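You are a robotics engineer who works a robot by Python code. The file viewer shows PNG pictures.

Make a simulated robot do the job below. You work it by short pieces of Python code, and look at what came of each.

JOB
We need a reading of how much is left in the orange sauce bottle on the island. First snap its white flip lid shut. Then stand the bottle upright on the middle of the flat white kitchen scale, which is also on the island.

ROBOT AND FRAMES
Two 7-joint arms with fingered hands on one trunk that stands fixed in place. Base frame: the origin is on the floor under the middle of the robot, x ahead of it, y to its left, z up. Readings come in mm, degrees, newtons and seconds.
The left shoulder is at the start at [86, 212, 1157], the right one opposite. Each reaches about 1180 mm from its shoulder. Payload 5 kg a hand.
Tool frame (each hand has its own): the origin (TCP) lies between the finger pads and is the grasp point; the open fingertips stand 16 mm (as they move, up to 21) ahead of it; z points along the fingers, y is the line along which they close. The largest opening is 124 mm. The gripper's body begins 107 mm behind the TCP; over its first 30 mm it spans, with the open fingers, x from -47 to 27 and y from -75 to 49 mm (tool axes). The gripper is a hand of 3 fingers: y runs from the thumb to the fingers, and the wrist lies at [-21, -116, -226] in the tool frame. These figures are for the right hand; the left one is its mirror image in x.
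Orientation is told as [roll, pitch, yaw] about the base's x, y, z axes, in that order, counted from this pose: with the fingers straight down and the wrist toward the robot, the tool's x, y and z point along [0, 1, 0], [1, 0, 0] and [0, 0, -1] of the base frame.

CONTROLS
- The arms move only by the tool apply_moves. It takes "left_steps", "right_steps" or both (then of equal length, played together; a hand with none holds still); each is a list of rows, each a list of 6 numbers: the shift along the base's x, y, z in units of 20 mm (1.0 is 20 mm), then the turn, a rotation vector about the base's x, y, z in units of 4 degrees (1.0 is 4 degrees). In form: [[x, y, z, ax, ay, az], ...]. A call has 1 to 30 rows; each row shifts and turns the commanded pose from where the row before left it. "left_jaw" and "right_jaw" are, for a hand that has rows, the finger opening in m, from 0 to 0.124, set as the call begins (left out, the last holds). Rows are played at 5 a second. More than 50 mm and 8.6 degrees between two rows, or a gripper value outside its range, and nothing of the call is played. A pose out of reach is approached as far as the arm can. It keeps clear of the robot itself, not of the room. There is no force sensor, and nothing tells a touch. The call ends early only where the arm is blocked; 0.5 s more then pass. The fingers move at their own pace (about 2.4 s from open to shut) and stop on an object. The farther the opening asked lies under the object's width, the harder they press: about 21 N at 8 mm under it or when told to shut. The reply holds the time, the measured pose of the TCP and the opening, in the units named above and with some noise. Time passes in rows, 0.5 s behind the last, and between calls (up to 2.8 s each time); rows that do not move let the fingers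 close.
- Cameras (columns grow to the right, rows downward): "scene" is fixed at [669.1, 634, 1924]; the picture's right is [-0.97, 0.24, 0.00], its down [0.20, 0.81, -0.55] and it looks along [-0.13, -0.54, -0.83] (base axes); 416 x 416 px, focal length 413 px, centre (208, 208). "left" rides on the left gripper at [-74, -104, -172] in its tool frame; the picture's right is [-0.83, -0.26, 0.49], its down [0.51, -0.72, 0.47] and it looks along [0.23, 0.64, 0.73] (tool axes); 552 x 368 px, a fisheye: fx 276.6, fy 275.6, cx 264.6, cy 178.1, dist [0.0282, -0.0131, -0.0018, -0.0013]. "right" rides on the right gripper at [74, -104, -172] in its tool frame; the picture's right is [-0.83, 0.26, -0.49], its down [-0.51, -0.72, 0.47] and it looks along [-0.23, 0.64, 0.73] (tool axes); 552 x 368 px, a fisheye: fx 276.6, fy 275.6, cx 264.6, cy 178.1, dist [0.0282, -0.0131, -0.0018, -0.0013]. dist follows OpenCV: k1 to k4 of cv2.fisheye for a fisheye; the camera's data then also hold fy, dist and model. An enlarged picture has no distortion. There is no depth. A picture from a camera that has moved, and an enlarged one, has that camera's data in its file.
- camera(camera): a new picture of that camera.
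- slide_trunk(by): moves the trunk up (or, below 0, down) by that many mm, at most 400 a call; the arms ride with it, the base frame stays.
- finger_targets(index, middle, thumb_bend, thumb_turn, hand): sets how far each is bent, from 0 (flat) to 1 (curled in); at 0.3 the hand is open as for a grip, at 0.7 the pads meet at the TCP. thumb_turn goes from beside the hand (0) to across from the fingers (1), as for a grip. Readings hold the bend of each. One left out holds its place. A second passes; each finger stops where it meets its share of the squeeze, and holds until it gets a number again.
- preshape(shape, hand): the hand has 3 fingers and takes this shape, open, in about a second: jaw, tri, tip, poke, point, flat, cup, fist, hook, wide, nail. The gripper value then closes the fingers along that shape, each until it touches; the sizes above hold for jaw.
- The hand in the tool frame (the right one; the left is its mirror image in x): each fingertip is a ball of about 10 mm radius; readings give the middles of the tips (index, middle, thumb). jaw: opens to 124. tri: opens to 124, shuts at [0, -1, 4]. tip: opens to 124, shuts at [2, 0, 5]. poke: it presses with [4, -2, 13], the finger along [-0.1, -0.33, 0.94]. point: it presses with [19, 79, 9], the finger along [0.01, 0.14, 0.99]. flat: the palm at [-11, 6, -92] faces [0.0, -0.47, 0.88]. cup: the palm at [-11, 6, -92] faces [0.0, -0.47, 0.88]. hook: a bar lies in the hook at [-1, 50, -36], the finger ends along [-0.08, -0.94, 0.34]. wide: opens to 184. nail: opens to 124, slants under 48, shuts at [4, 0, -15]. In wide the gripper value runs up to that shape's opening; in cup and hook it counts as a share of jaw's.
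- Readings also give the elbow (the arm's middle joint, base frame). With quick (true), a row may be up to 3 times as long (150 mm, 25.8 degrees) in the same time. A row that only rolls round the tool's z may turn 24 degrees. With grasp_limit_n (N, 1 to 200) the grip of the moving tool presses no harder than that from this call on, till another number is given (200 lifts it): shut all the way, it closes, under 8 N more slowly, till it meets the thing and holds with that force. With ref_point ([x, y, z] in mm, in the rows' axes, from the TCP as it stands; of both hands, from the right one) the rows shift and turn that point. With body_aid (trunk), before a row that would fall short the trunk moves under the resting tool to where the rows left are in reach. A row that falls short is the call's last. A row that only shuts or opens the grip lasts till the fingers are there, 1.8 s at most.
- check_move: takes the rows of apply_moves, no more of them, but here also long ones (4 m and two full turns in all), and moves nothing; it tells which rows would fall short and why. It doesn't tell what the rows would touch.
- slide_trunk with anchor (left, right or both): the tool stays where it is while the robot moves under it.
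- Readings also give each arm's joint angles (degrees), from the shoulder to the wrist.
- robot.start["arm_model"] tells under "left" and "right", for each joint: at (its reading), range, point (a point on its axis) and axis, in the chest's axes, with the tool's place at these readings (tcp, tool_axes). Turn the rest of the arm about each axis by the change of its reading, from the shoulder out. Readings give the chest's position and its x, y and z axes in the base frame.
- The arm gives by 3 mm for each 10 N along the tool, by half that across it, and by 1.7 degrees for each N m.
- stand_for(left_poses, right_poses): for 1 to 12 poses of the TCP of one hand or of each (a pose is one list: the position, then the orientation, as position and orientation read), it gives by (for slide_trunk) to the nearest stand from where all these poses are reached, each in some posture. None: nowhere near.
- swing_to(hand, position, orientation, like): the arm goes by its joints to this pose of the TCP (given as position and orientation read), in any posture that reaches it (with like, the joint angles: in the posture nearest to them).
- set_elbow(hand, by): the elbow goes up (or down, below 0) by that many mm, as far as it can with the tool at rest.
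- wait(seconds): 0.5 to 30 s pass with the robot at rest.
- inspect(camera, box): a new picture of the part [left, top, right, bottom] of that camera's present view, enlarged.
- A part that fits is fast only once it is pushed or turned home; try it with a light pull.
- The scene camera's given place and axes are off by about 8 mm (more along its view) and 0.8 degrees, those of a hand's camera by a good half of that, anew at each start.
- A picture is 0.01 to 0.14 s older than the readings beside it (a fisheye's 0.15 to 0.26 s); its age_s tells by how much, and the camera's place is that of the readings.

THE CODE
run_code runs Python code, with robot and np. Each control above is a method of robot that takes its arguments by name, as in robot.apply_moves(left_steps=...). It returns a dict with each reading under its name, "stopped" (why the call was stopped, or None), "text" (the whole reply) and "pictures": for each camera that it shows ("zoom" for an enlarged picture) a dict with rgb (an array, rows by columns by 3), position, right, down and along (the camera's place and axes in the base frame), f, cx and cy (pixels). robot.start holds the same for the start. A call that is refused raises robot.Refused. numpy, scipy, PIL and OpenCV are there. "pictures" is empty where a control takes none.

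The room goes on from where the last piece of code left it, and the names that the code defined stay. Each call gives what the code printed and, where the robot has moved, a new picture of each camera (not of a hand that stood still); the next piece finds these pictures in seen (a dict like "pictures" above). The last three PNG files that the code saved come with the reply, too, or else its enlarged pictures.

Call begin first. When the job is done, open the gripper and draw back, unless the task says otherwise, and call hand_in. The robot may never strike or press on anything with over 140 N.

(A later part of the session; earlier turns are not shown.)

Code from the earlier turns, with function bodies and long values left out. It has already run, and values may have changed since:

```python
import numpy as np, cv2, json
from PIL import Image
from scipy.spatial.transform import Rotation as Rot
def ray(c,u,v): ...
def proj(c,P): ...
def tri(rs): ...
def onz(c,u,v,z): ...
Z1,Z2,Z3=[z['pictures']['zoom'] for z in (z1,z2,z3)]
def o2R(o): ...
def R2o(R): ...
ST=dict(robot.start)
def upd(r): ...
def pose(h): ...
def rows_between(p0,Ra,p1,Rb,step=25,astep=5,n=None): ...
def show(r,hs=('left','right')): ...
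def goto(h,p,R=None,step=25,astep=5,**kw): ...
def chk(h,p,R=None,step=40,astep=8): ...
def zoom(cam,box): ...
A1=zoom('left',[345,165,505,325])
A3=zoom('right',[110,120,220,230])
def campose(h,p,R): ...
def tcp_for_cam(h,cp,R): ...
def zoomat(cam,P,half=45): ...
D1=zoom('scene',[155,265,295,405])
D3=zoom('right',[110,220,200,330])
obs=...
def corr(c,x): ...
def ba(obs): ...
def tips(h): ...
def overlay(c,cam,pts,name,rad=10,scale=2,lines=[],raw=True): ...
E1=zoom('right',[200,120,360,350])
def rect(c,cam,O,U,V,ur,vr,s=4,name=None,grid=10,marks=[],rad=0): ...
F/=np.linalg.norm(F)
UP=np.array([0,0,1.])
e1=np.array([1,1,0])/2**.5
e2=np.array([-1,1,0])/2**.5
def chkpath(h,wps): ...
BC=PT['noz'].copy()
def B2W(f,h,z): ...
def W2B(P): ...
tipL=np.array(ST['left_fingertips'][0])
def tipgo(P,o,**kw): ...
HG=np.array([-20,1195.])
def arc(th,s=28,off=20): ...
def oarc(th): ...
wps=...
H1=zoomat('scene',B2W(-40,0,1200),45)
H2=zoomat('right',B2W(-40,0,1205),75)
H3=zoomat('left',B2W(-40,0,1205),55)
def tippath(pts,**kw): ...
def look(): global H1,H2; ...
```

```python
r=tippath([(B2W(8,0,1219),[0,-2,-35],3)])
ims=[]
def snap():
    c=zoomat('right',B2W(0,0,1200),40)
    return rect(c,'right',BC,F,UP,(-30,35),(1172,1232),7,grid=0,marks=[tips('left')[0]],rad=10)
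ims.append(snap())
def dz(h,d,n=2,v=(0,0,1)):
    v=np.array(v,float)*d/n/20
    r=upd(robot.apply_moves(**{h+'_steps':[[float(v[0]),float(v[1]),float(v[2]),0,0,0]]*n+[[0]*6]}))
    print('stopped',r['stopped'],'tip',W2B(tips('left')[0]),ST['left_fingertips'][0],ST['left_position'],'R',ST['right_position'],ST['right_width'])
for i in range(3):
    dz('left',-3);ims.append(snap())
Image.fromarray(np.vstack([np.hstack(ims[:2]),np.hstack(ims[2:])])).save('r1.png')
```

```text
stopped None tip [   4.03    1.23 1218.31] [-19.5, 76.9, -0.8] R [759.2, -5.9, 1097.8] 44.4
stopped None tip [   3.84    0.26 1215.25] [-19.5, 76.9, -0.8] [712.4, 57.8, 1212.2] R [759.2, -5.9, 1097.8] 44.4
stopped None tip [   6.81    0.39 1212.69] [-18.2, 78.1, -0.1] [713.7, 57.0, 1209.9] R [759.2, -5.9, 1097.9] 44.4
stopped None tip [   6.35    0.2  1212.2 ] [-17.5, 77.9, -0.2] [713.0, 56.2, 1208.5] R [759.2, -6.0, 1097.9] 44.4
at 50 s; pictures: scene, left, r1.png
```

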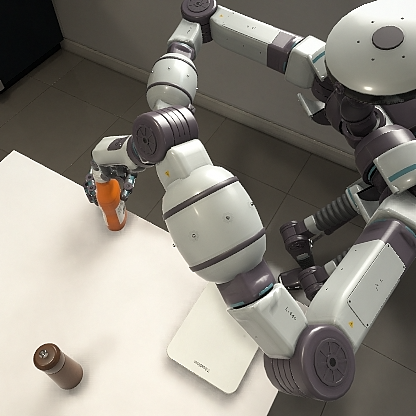

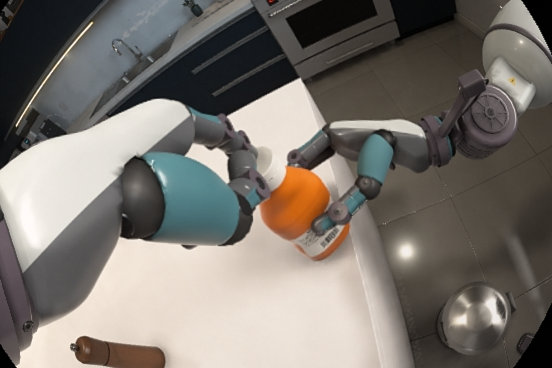

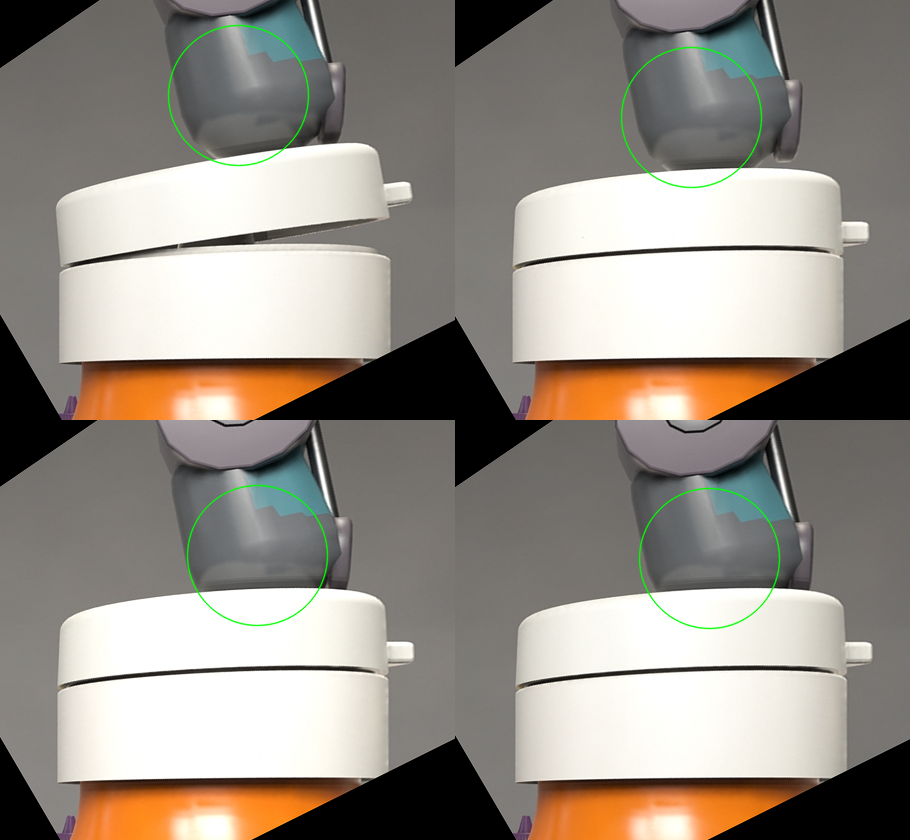

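```python
def snap2():
    c=zoomat('right',B2W(0,0,1195),36)
    return rect(c,'right',BC,F,UP,(-28,34),(1184,1212),14,grid=0)
ims=[snap2()]
for i in range(2):
    dz('left',-2.5);ims.append(snap2())
Image.fromarray(np.vstack(ims)).save('r1.png')
```

```text
stopped None tip [   6.24   -2.19 1211.39] [-19.2, 79.7, -0.6] [711.8, 56.2, 1206.9] R [759.0, -5.9, 1098.0] 44.4
stopped None tip [   4.68   -0.38 1212.53] [-19.5, 78.1, -0.9] [712.2, 57.6, 1207.1] R [759.0, -6.0, 1098.0] 44.4
at 52 s; pictures: scene, left, r1.png
```

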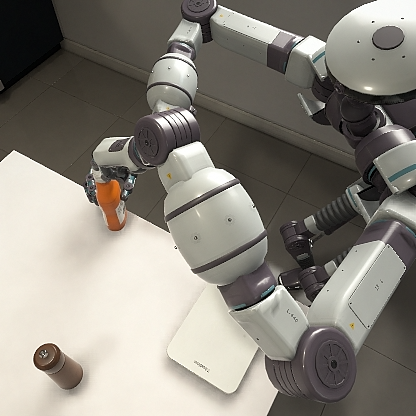

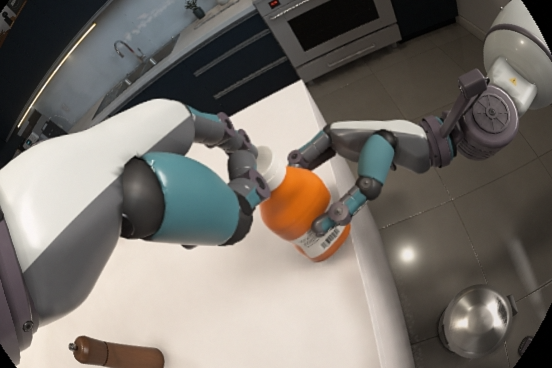

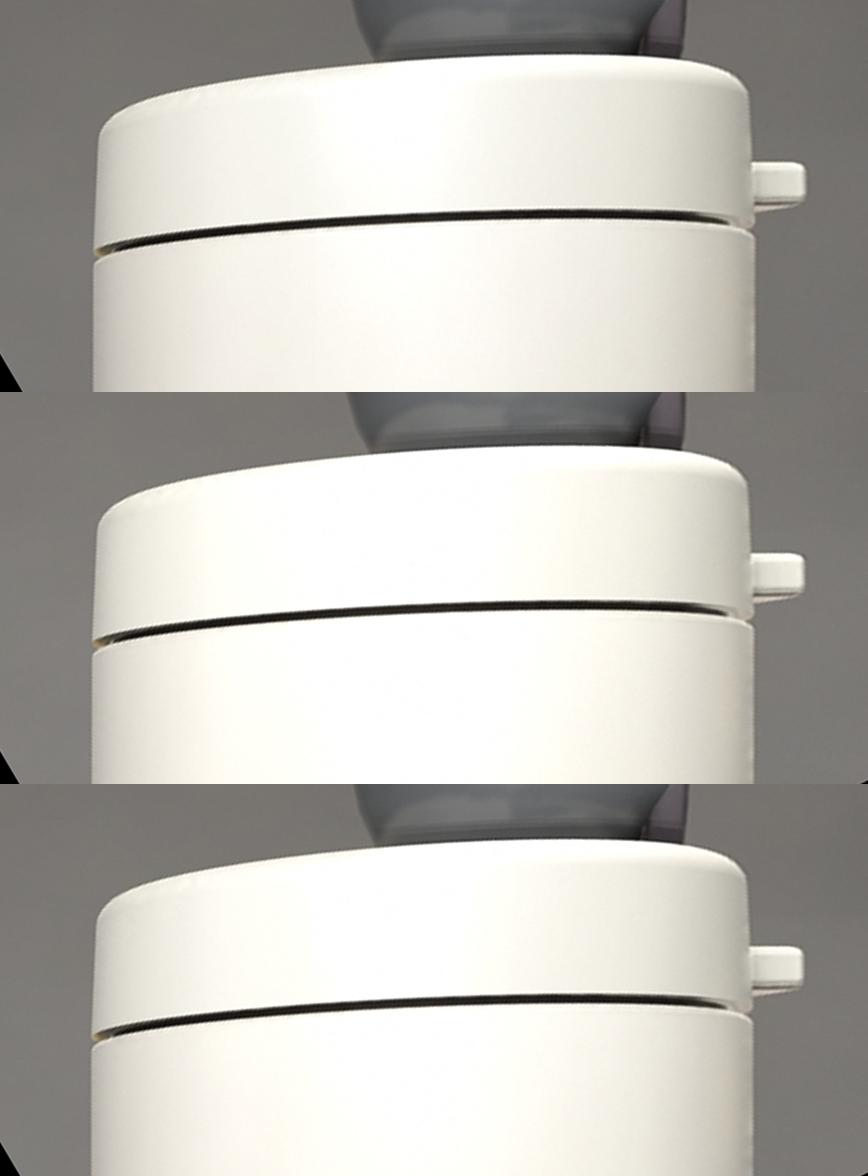

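```python
dz('left',15,n=3);dz('left',35,n=3)
upd(robot.wait(seconds=1.5))
a=snap2();Image.fromarray(np.vstack([ims[-1],a])).save('r1.png')
chk('left',[600,420,1400],o2R([0,-25,-10]))
```

```text
stopped None tip [   4.33    0.38 1217.57] [-19.0, 76.5, 1.2] [712.9, 57.2, 1216.4] R [759.1, -5.9, 1097.9] 44.4
stopped None tip [   5.33   -0.39 1254.26] [-18.9, 77.3, 0.6] [712.9, 56.5, 1252.6] R [759.0, -5.9, 1097.9] 44.4
every row is in reach
left fingertips at the last pose, as now bent (base frame): [[665.0, 388.0, 1431.0], [565.0, 440.0, 1457.0], [615.0, 393.0, 1444.0]]
at 56 s; pictures: scene, left, r1.png
```

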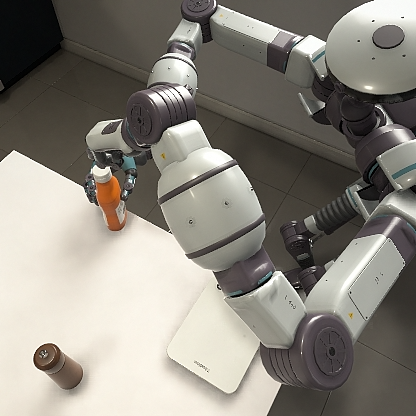

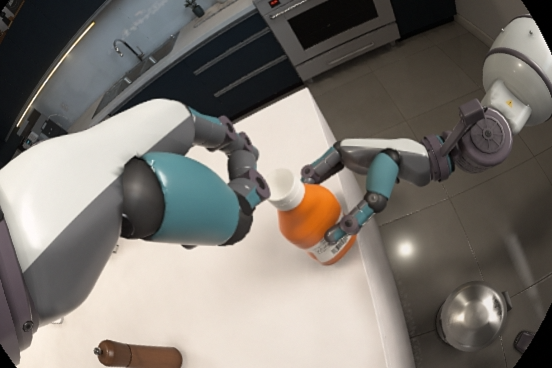

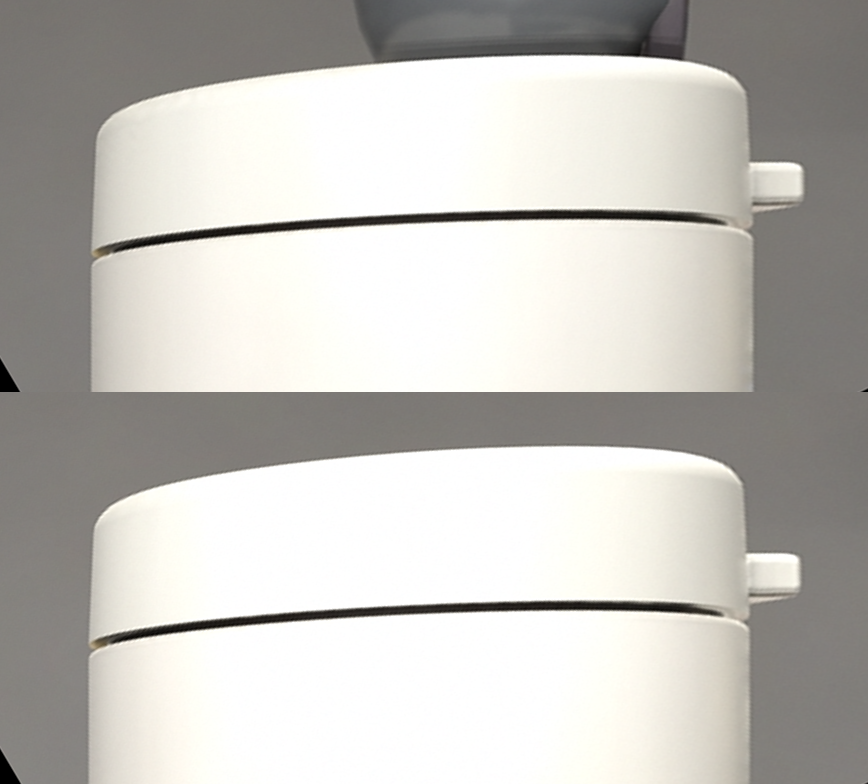

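```python
r=goto('left',[660,130,1330],o2R([0,-15,-30]))
r=goto('left',[600,420,1380],o2R([0,-20,-20]))
RL=o2R([0,-25,-45]);PL=np.array([540,650,1270.])
print(campose('left',PL,RL)['position'],proj(campose('left',PL,RL),[[568,356,1015],[568,356,1220]]))
chk('left',PL,RL)
show(ST,('right',))
```

```text
stopped: None t 57.2
left [659.4, 130.5, 1329.4] [-0.2, -15.3, -30.0] w 0.4 elbow [406.9, 558.3, 1236.7] q [131.0, 49.9, -51.9, 114.1, 83.8, -85.6, 35.1]
stopped: None t 60.0
left [600.0, 420.5, 1380.6] [-0.2, -20.0, -20.2] w 0.4 elbow [225.0, 669.2, 1201.8] q [132.4, 75.8, -43.7, 107.0, 95.8, -86.8, 15.4]
[ 369.63  715.72 1381.93] [[416.6  195.01]
 [377.5  100.67]]
every row is in reach
left fingertips at the last pose, as now bent (base frame): [[577.0, 586.0, 1301.0], [524.0, 684.0, 1328.0], [539.0, 618.0, 1314.0]]
stopped: None t 60.0
right [759.2, -6.2, 1097.8] [89.5, 0.1, -12.1] w 43.9 elbow [388.9, -582.7, 1163.4] q [126.7, 55.1, -104.2, 120.9, -24.6, -26.9, -157.0]
at 60 s; pictures: scene, left
```

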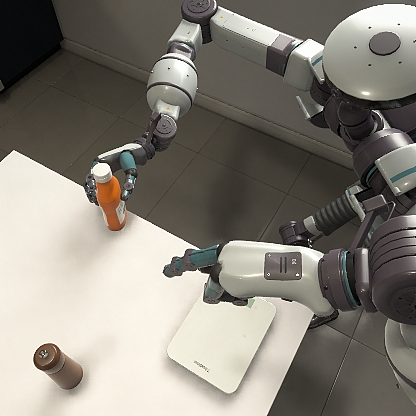

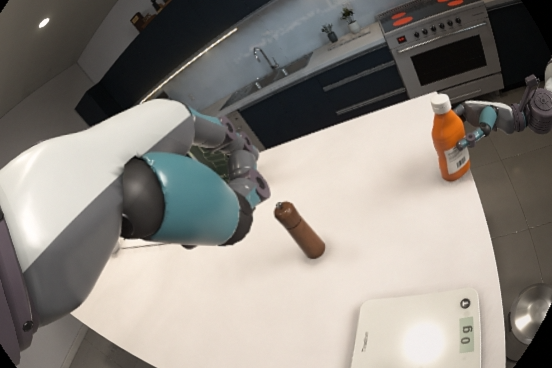

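```python
r=goto('left',PL+[0,0,30],RL)
r=upd(robot.preshape(shape='jaw',hand='left'))
upd(robot.wait(seconds=0.5))
K1=zoomat('left',[568,356,1015],80)
K2=zoomat('left',B2W(0,0,1090),45)
K3=zoomat('scene',B2W(0,0,1090),45)
```

```text
stopped: None t 62.6
left [540.8, 649.5, 1299.8] [0.5, -25.1, -45.1] w 0.4 elbow [82.9, 687.9, 1178.0] q [115.9, 93.7, -44.1, 82.3, 132.9, -85.8, -41.9]
at 64 s; pictures: scene, left, 137_zoom.png, 139_zoom.png, 141_zoom.png
```

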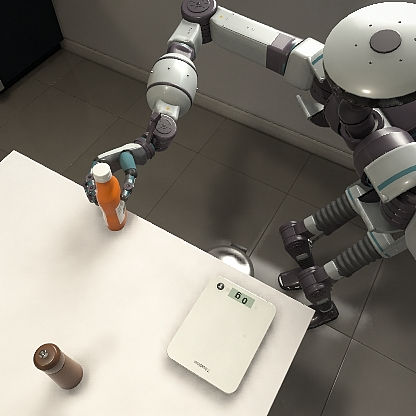

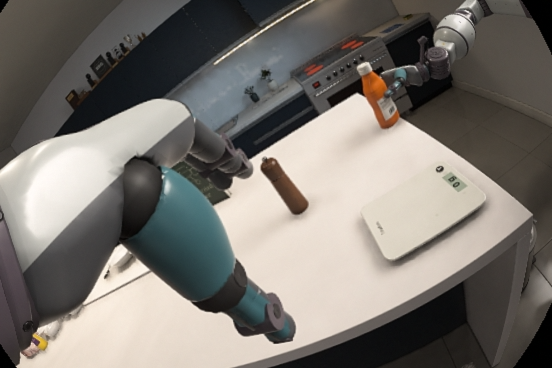

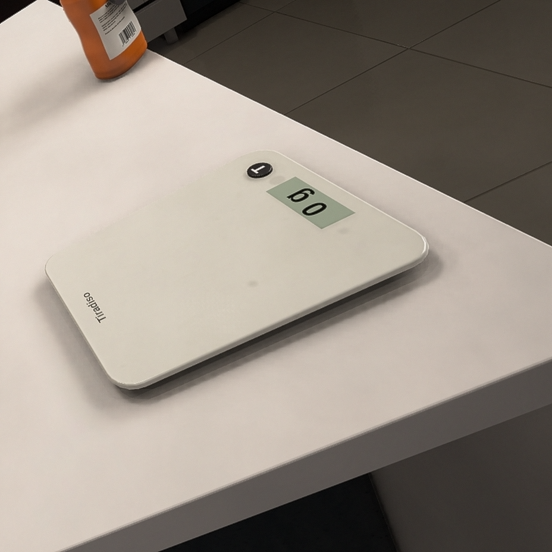

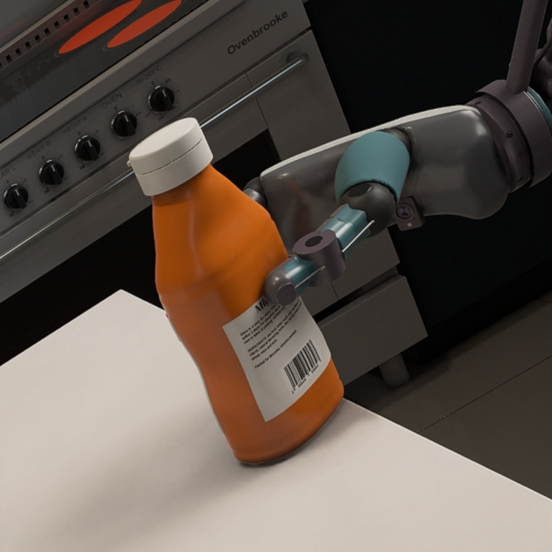

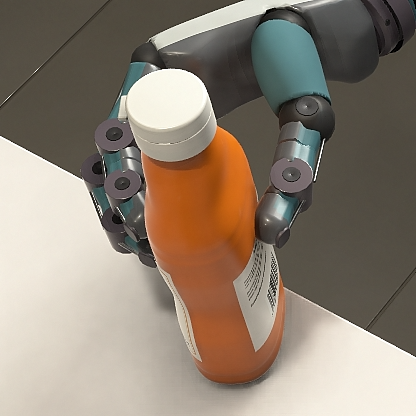

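```python
Sx=dict(seen)
obs['T'].append(('left',K1,259,170));obs['d1'].append(('left',K1,266,191));obs['d2'].append(('left',K1,294,176));obs['d3'].append(('left',K1,356,213));obs['d4'].append(('left',K1,323,229));obs['logo'].append(('left',K1,93,308))
obs['cornerF'].append(('left',K2,121,289))
obs['cornerN']=[('left',A1,426,536),('left',Sx['left'],533,214),('scene',Sx['scene'],315,311)]
X,PT=ba(obs)
eo=[('left',K1,[(148,50),(551,246)]),('left',K2,[(343,397),(551,503)]),('scene',K3,[(0,139),(80,177),(415,352)]),('left',A1,[(468,0),(426,536)]),('right',D3,[(551,247),(135,551)]),('right',E1,[(0,446),(290,212)]),('right',A3,[(0,497),(551,522)]),('right',Z2,[(0,532),(551,402)])]
for z in(990,995,1000):
    print(z,[[round(float(onz(corr(c,X[k]),u,v,z)[:2]@e1[:2]),1) for u,v in L] for k,c,L in eo])
a=rect(D1,'scene',[570,360,PT['d1'][2]],e1,e2,(-130,130),(-110,110),3)
b=rect(K1,'left',[570,360,PT['d1'][2]],e1,e2,(-130,130),(-110,110),3)
Image.fromarray(np.vstack([a,b])).save('r3.png')
```

```text
noz [ 758.58   -2.17 1198.95] [0.8, 0.5, 1.7, 1.1, 1.2, 0.7, 0.7, 0.4, 0.6, 0.6]
tab [ 716.25    6.96 1232.54] [0.3, 0.5, 1.3, 0.4, 1.4, 0.4, 0.7, 0.7, 0.7]
knob [ 903.06  363.12 1174.18] [4.1, 0.7, 2.1, 0.7, 0.6, 1.5]
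T [ 545.29  255.34 1018.55] [0.6, 0.2, 1.3, 0.5, 0.4]
d1 [ 534.99  282.24 1018.49] [0.6, 0.6, 1.2, 0.7]
d2 [ 519.29  264.17 1016.84] [0.2, 0.6, 0.9, 1.3]
d3 [ 476.79  307.25 1017.48] [0.5, 0.1, 0.5, 0.3]
d4 [ 493.2   323.92 1017.59] [0.5, 0.3, 0.2, 0.4]
logo [ 630.51  419.44 1017.58] [0.7, 0.3, 0.2, 0.5]
cornerF [1021.37 -314.46 1001.23] [2.4, 0.4, 1.5, 0.6, 0.8, 1.8]
cornerN [ 346.84  359.82 1000.95] [0.2, 0.2, 0.9]
[[-5.6  -6.99  6.89  0.48  0.3   0.  ]
 [ 9.77 -1.54  2.54 -0.06  0.03 -0.19]
 [-0.08 -1.17 -7.71  0.12 -0.22  0.1 ]]
sd [1.38 0.91 0.93 1.31 0.91 1.05]
990 [[493.9, 493.7], [492.3, 494.9], [498.1, 495.2, 492.8], [496.6, 497.1], [510.6, 535.4], [512.8, 514.1], [500.6, 504.9], [501.9, 503.6]]
995 [[497.1, 496.9], [495.5, 498.1], [500.3, 497.5, 495.1], [497.7, 498.2], [502.9, 527.1], [505.1, 506.4], [498.8, 503.0], [500.2, 501.9]]
1000 [[500.3, 500.1], [498.7, 501.2], [502.6, 499.7, 497.4], [498.8, 499.4], [495.3, 518.9], [497.5, 498.7], [497.0, 501.2], [498.5, 500.2]]
at 64 s; pictures: r3.png
```

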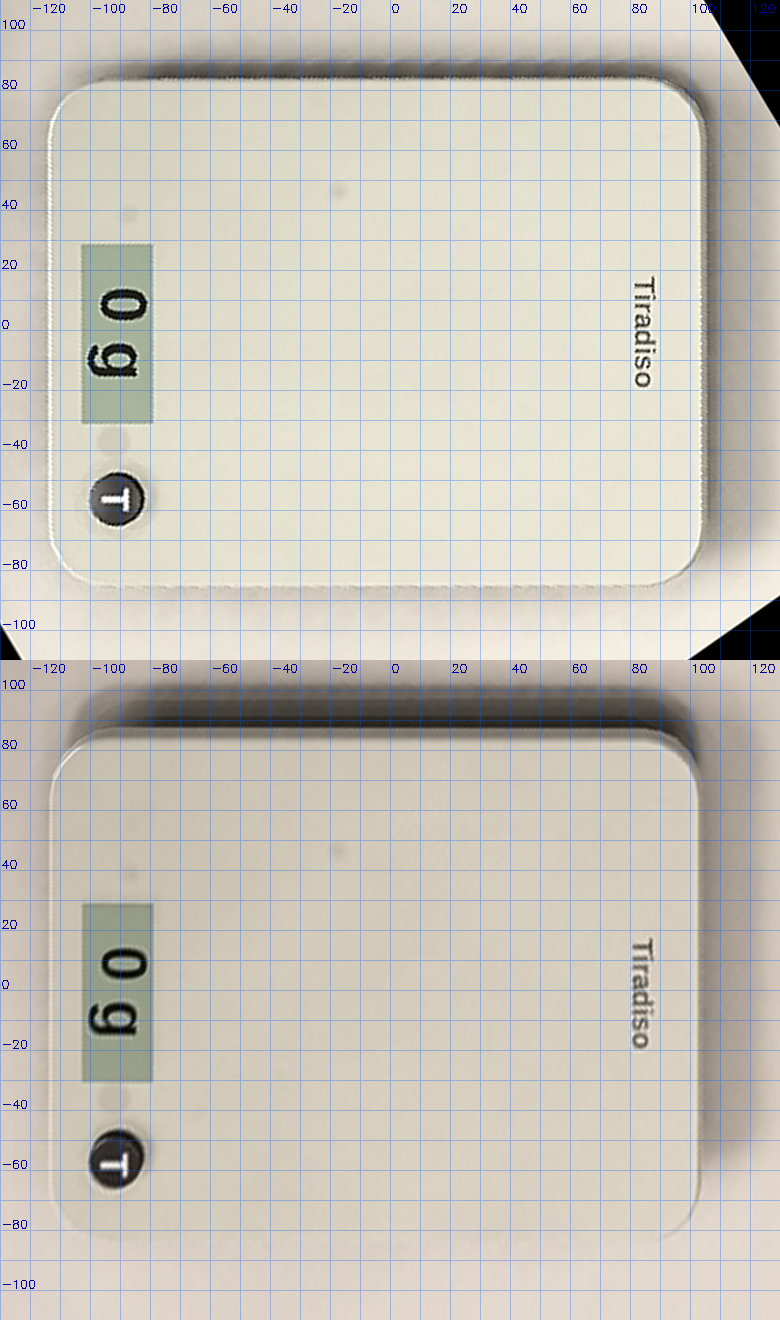

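```python
r=upd(robot.apply_moves(right_steps=[[0]*6]*5,right_jaw=0.0,grasp_limit_n=16));show(r,('right',));print(r['right_fingertips'])
L0=zoom('right',[130,130,400,330])
GRIP1=pose('right')
r=upd(robot.apply_moves(right_steps=[[0,0,0.2,0,0,0]]*4+[[0]*6]*3));show(r,('right',));print(r['right_fingertips'])
L1=zoom('right',[130,130,400,330])
L2=zoomat('left',B2W(0,0,1100),45)
```

```text
stopped: None t 67.3
right [759.3, -6.1, 1097.7] [89.5, 0.0, -12.1] w 43.1 elbow [389.1, -585.5, 1160.6] q [125.9, 55.0, -104.0, 120.7, -25.3, -26.9, -156.7]
[[8.5, 30.2, 4.9], [-15.9, 30.3, 4.2], [0.3, -34.6, 3.7]]
stopped: None t 69.1
right [759.8, -5.8, 1113.4] [89.4, 0.1, -12.1] w 42.4 elbow [390.3, -580.2, 1183.9] q [130.8, 54.6, -107.5, 121.2, -24.4, -27.4, -154.8]
[[8.5, 30.0, 4.8], [-15.9, 30.3, 4.2], [0.3, -34.6, 3.7]]
at 69 s; pictures: scene, right, 144_zoom.png, 146_zoom.png, 148_zoom.png
```

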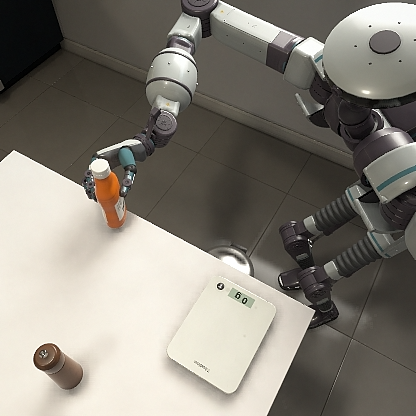

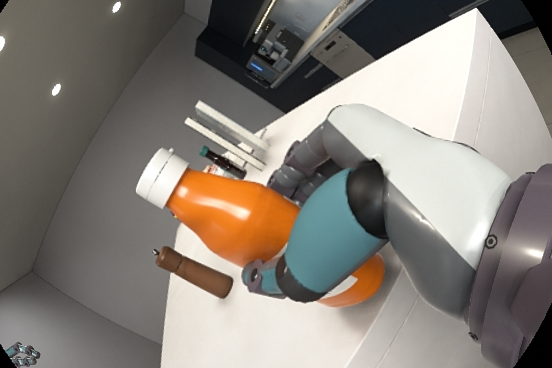

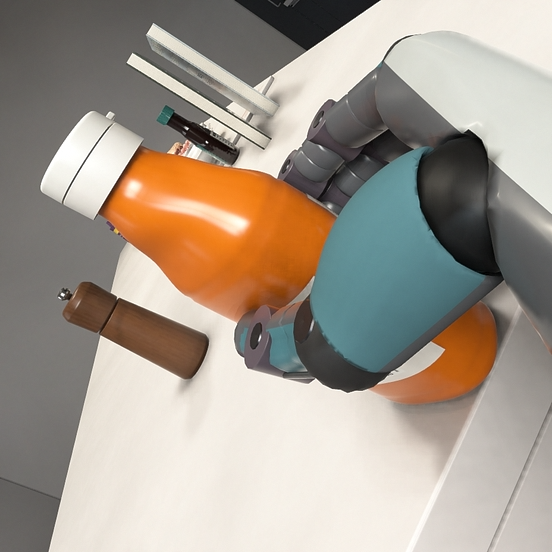

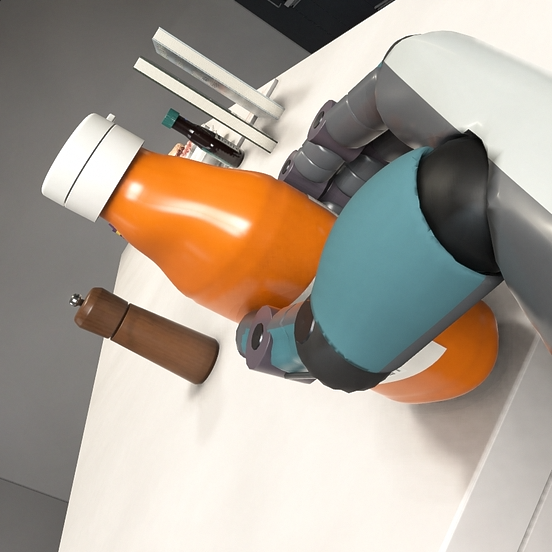

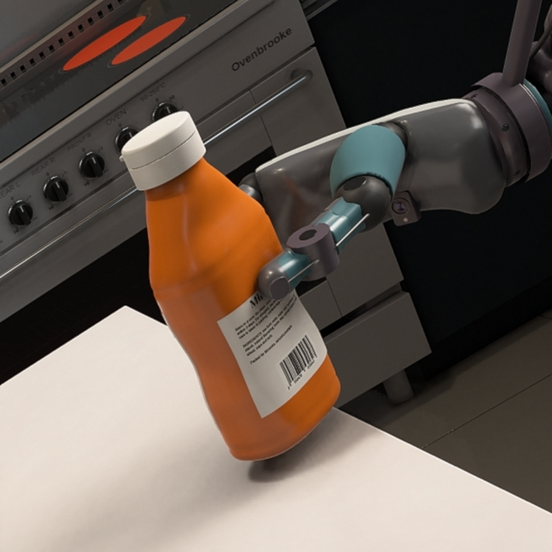

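```python
pg,Rg=GRIP1
axis_tool=Rg.T@(np.array([759.0,-2.0,pg[2]])-pg);print(axis_tool)
Rs=Rot.from_euler('z',22,degrees=True).as_matrix()@Rg
SC=np.array([568.5,357.5,0])
def over(z): return SC+[0,0,z]-Rs@axis_tool
p,R=pose('right')
chkpath('right',[(p+[0,0,45],R,2),(over(1160),Rs,16),(over(1114),Rs,2),(over(1120)-130*Rs[:,2],Rs,5)])
r=goto('right',p+[0,0,45],R,step=10)
r=goto('right',over(1158),Rs,step=16)
upd(robot.wait(seconds=0.5));show(ST)
M1=zoomat('left',[568,356,1110],85)
M2=zoomat('scene',[568,356,1090],80)
```

```text
[ 0.03 -1.15  3.95]
every row is in reach
right fingertips at the last pose, as now bent (base frame): [[622.0, 236.0, 1130.0], [622.0, 236.0, 1107.0], [559.0, 225.0, 1122.0]]
stopped: None t 72.7
right [760.0, -5.7, 1159.3] [89.4, 0.1, -12.1] w 42.1 elbow [382.3, -578.4, 1228.4] q [140.0, 54.0, -112.2, 121.7, -19.8, -26.9, -153.4]
stopped: None t 78.5
right [569.7, 352.3, 1158.9] [89.4, 0.2, 9.7] w 42.7 elbow [540.8, -303.3, 1285.4] q [139.8, 15.3, -108.2, 120.4, -14.3, -42.1, -150.7]
stopped: None t 79.0
left [540.4, 648.8, 1299.5] [0.4, -24.9, -45.0] w 117.0 elbow [87.3, 690.7, 1182.7] q [116.9, 93.7, -45.2, 82.5, 132.7, -85.8, -41.8]
right [569.8, 352.2, 1158.8] [89.4, 0.2, 9.7] w 42.7 elbow [540.8, -303.3, 1285.4] q [139.8, 15.3, -108.2, 120.4, -14.3, -42.1, -150.7]
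at 79 s; pictures: scene, right, 155_zoom.png, 157_zoom.png
```

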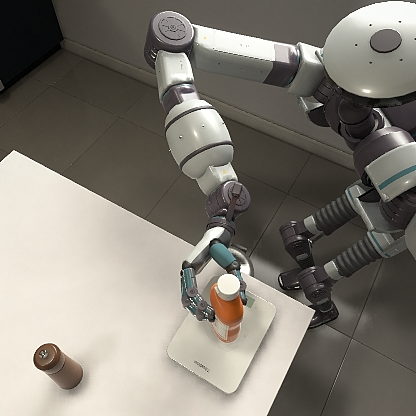

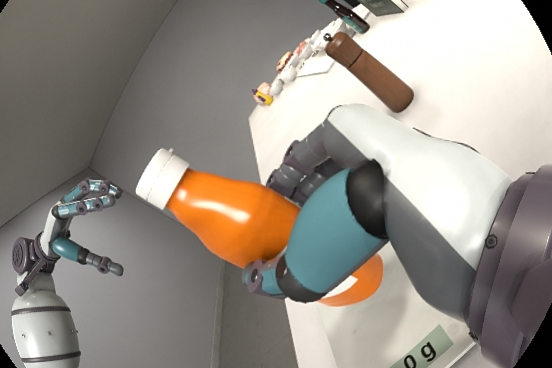

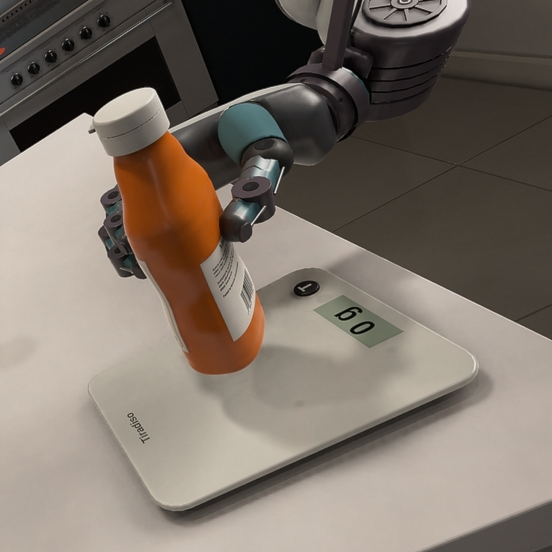

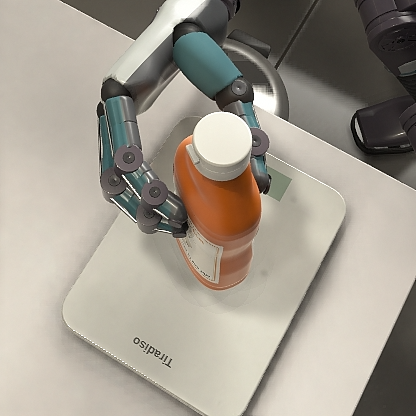

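```python
r=goto('right',over(1121),Rs,step=8)
upd(robot.wait(seconds=0.5));show(ST,('right',))
DC=(PT['d1']+PT['d2']+PT['d3']+PT['d4'])/4
def disp():
    c=zoomat('left',(DC+[568,356,1030])/2,45)
    return cv2.resize(c['rgb'],(400,400),interpolation=cv2.INTER_AREA)
ims=[disp()]
for i in range(3):
    r=upd(robot.apply_moves(right_steps=[[0,0,-0.09,0,0,0]]+[[0]*6]*3));print(r['right_position'],r['right_orientation'])
    ims.append(disp())
Image.fromarray(np.vstack([np.hstack(ims[:2]),np.hstack(ims[2:])])).save('r1.png')
```

```text
stopped: None t 82.6
right [571.0, 353.6, 1122.2] [89.8, 0.0, 9.8] w 42.7 elbow [548.1, -304.4, 1251.6] q [135.5, 14.9, -109.3, 119.9, -18.9, -43.5, -150.7]
stopped: None t 83.1
right [570.9, 354.0, 1121.8] [89.7, 0.1, 9.8] w 42.7 elbow [547.5, -299.0, 1246.5] q [135.5, 14.9, -109.4, 119.9, -18.9, -43.5, -150.7]
[571.7, 355.4, 1119.6] [89.7, 0.1, 9.8]
[571.5, 355.0, 1116.9] [89.7, 0.1, 9.8]
[570.0, 353.5, 1115.6] [89.6, -0.1, 9.8]
at 86 s; pictures: scene, right, r1.png
```

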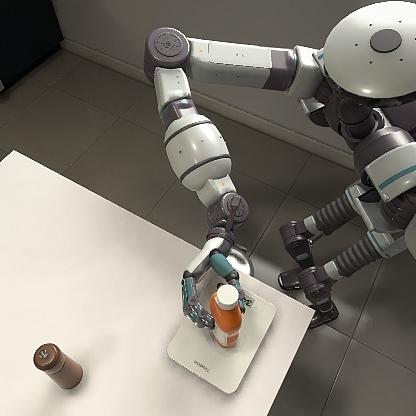

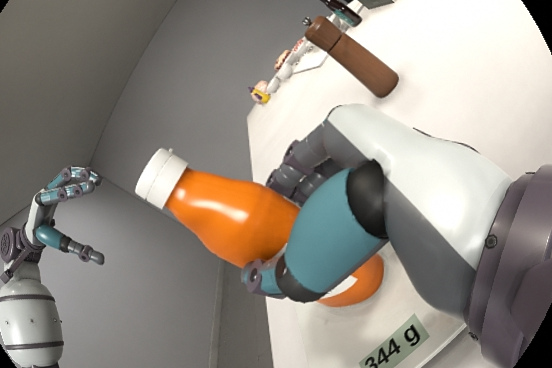

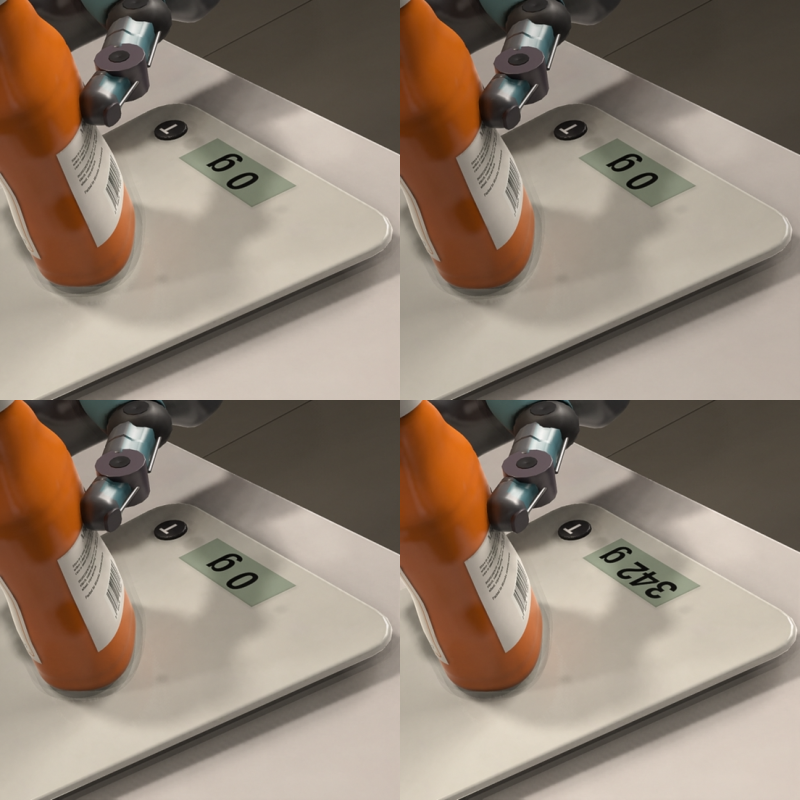

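```python
r=upd(robot.apply_moves(right_steps=[[0,0,-0.03,0,0,0]]+[[0]*6]*3));print(r['right_position'])
ims=[disp()]
r=upd(robot.apply_moves(right_steps=[[0]*6]*5,right_jaw=0.062));print(r['right_position'],r['right_width'])
ims.append(disp())
r=upd(robot.apply_moves(right_steps=[[0]*6]*7,right_jaw=0.12));print(r['right_position'],r['right_width'])
ims.append(disp())
Image.fromarray(np.hstack(ims)).save('r1.png')
```

```text
[570.1, 353.6, 1115.7]
[570.3, 353.2, 1115.7] 62.1
[570.3, 353.1, 1115.7] 117.5
at 94 s; pictures: scene, right, r1.png
```

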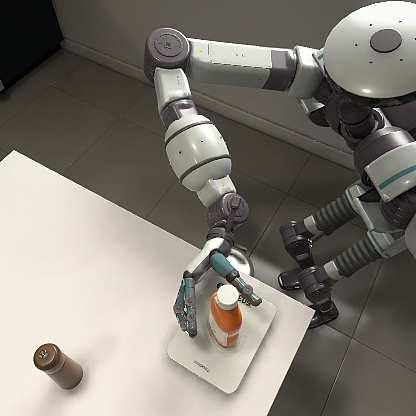

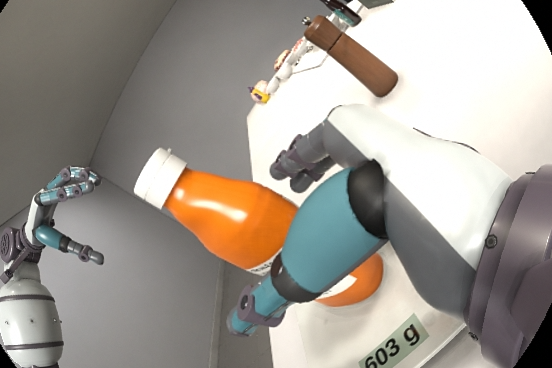

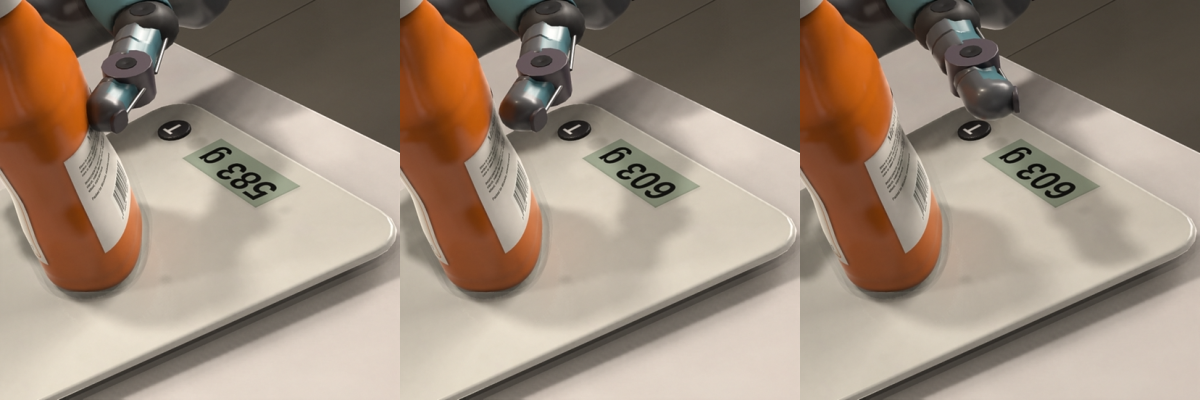

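```python
p,R=pose('right')
r=goto('right',p-110*R[:,2]+[0,0,8],R,step=12)
N0=zoomat('right',[569,357,1215],40)
r=goto('right',p-230*R[:,2]+[0,0,90],R,step=20)
upd(robot.wait(seconds=2))
N1=zoomat('left',[568,356,1100],90)
N2=zoomat('scene',[568,356,1070],80)
N3=zoomat('right',[568,356,1210],30)
cen=np.array([566.8,355.8,1017.5])
Image.fromarray(np.hstack([N0['rgb'],N1['rgb']])).save('r1.png')
a=rect(N2,'scene',[566.8,355.8,1017.5],e1,e2,(-130,130),(-110,110),2.5,marks=[cen],rad=3)
b=rect(N1,'left',[566.8,355.8,1017.5],e1,e2,(-130,130),(-110,110),2.5,marks=[cen],rad=3)
Image.fromarray(np.hstack([a,b])).save('r2.png')
a=rect(N2,'scene',[566.8,355.8,1222],e1,e2,(-40,40),(-40,40),5)
b=rect(N1,'left',[566.8,355.8,1222],e1,e2,(-40,40),(-40,40),5)
Image.fromarray(np.hstack([a,b])).save('r3.png')
```

```text
stopped: None t 98.5
right [589.1, 245.3, 1124.7] [89.7, 0.0, 9.8] w 117.5 elbow [510.4, -419.4, 1240.7] q [136.0, 29.4, -110.7, 126.3, -25.1, -36.1, -148.6]
stopped: None t 100.7
right [609.6, 127.0, 1208.5] [89.7, 0.1, 9.8] w 117.5 elbow [419.7, -538.0, 1272.4] q [144.0, 46.6, -109.0, 129.6, -23.8, -20.4, -145.3]
at 103 s; pictures: scene, right, r1.png, r2.png, r3.png
```

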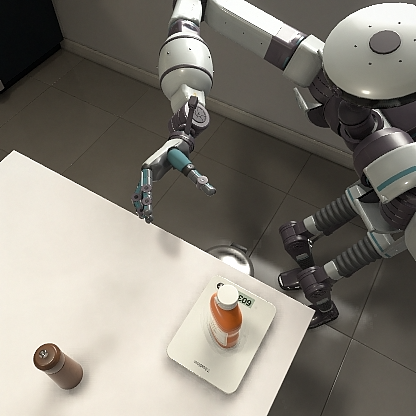

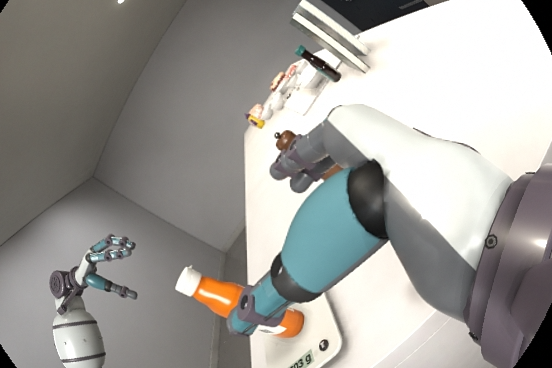

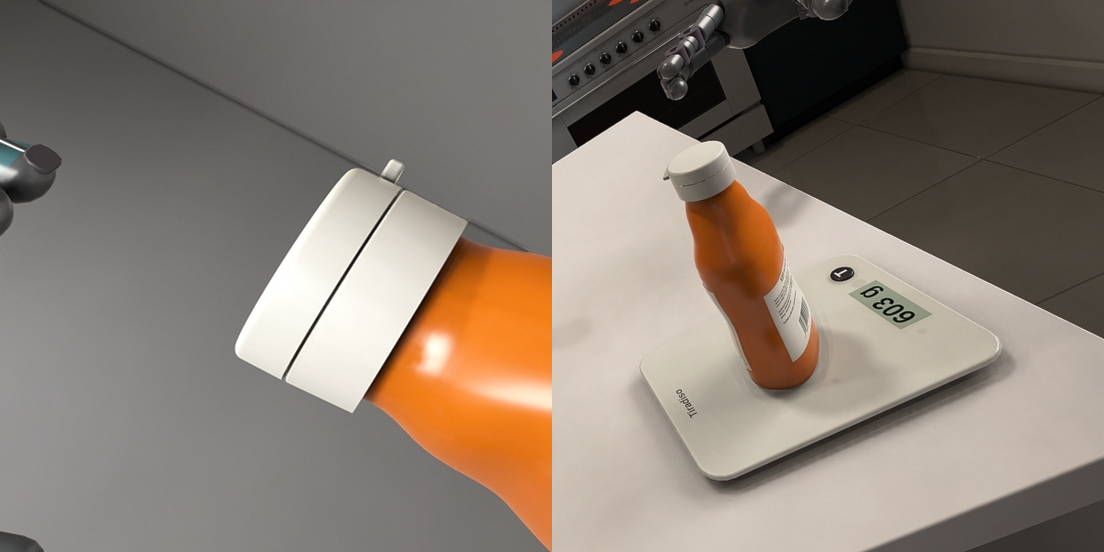

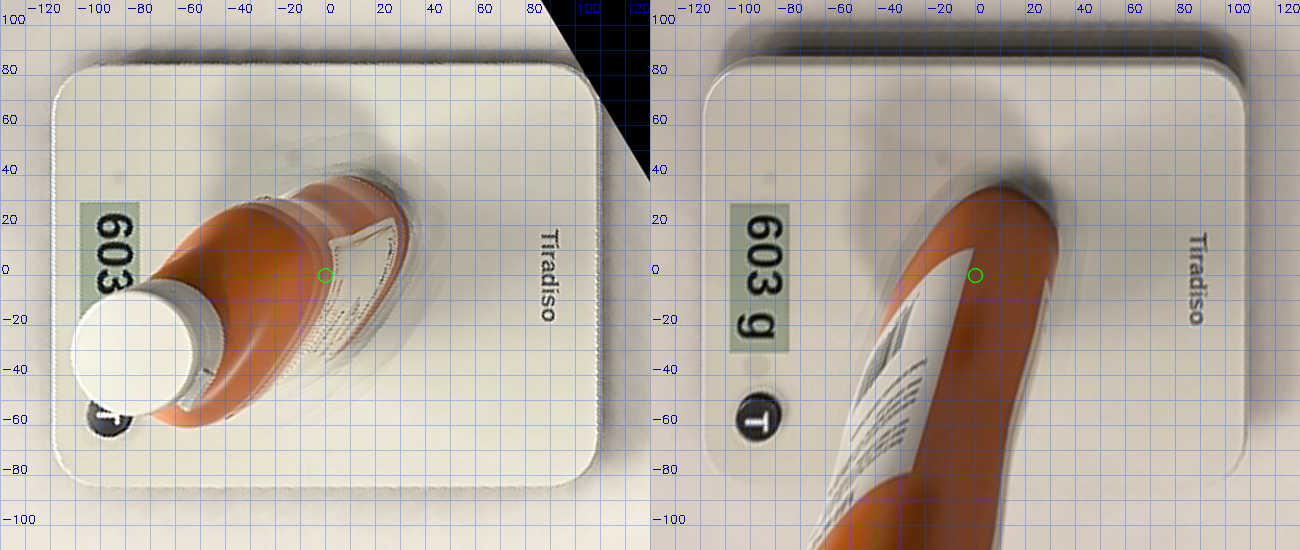

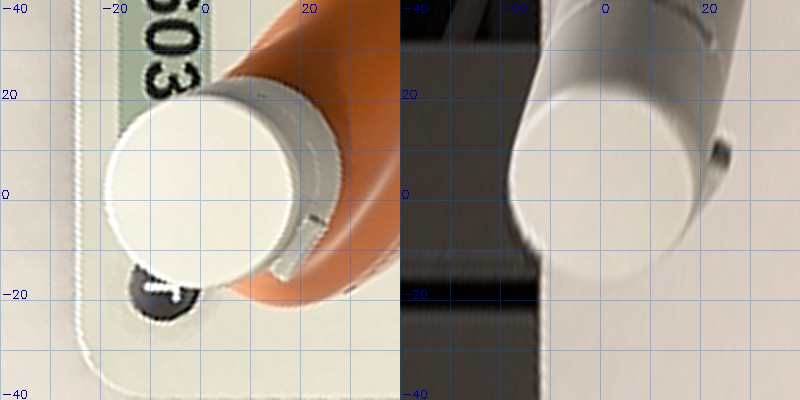

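Request:
hand_in()

```text
Handed in.
```

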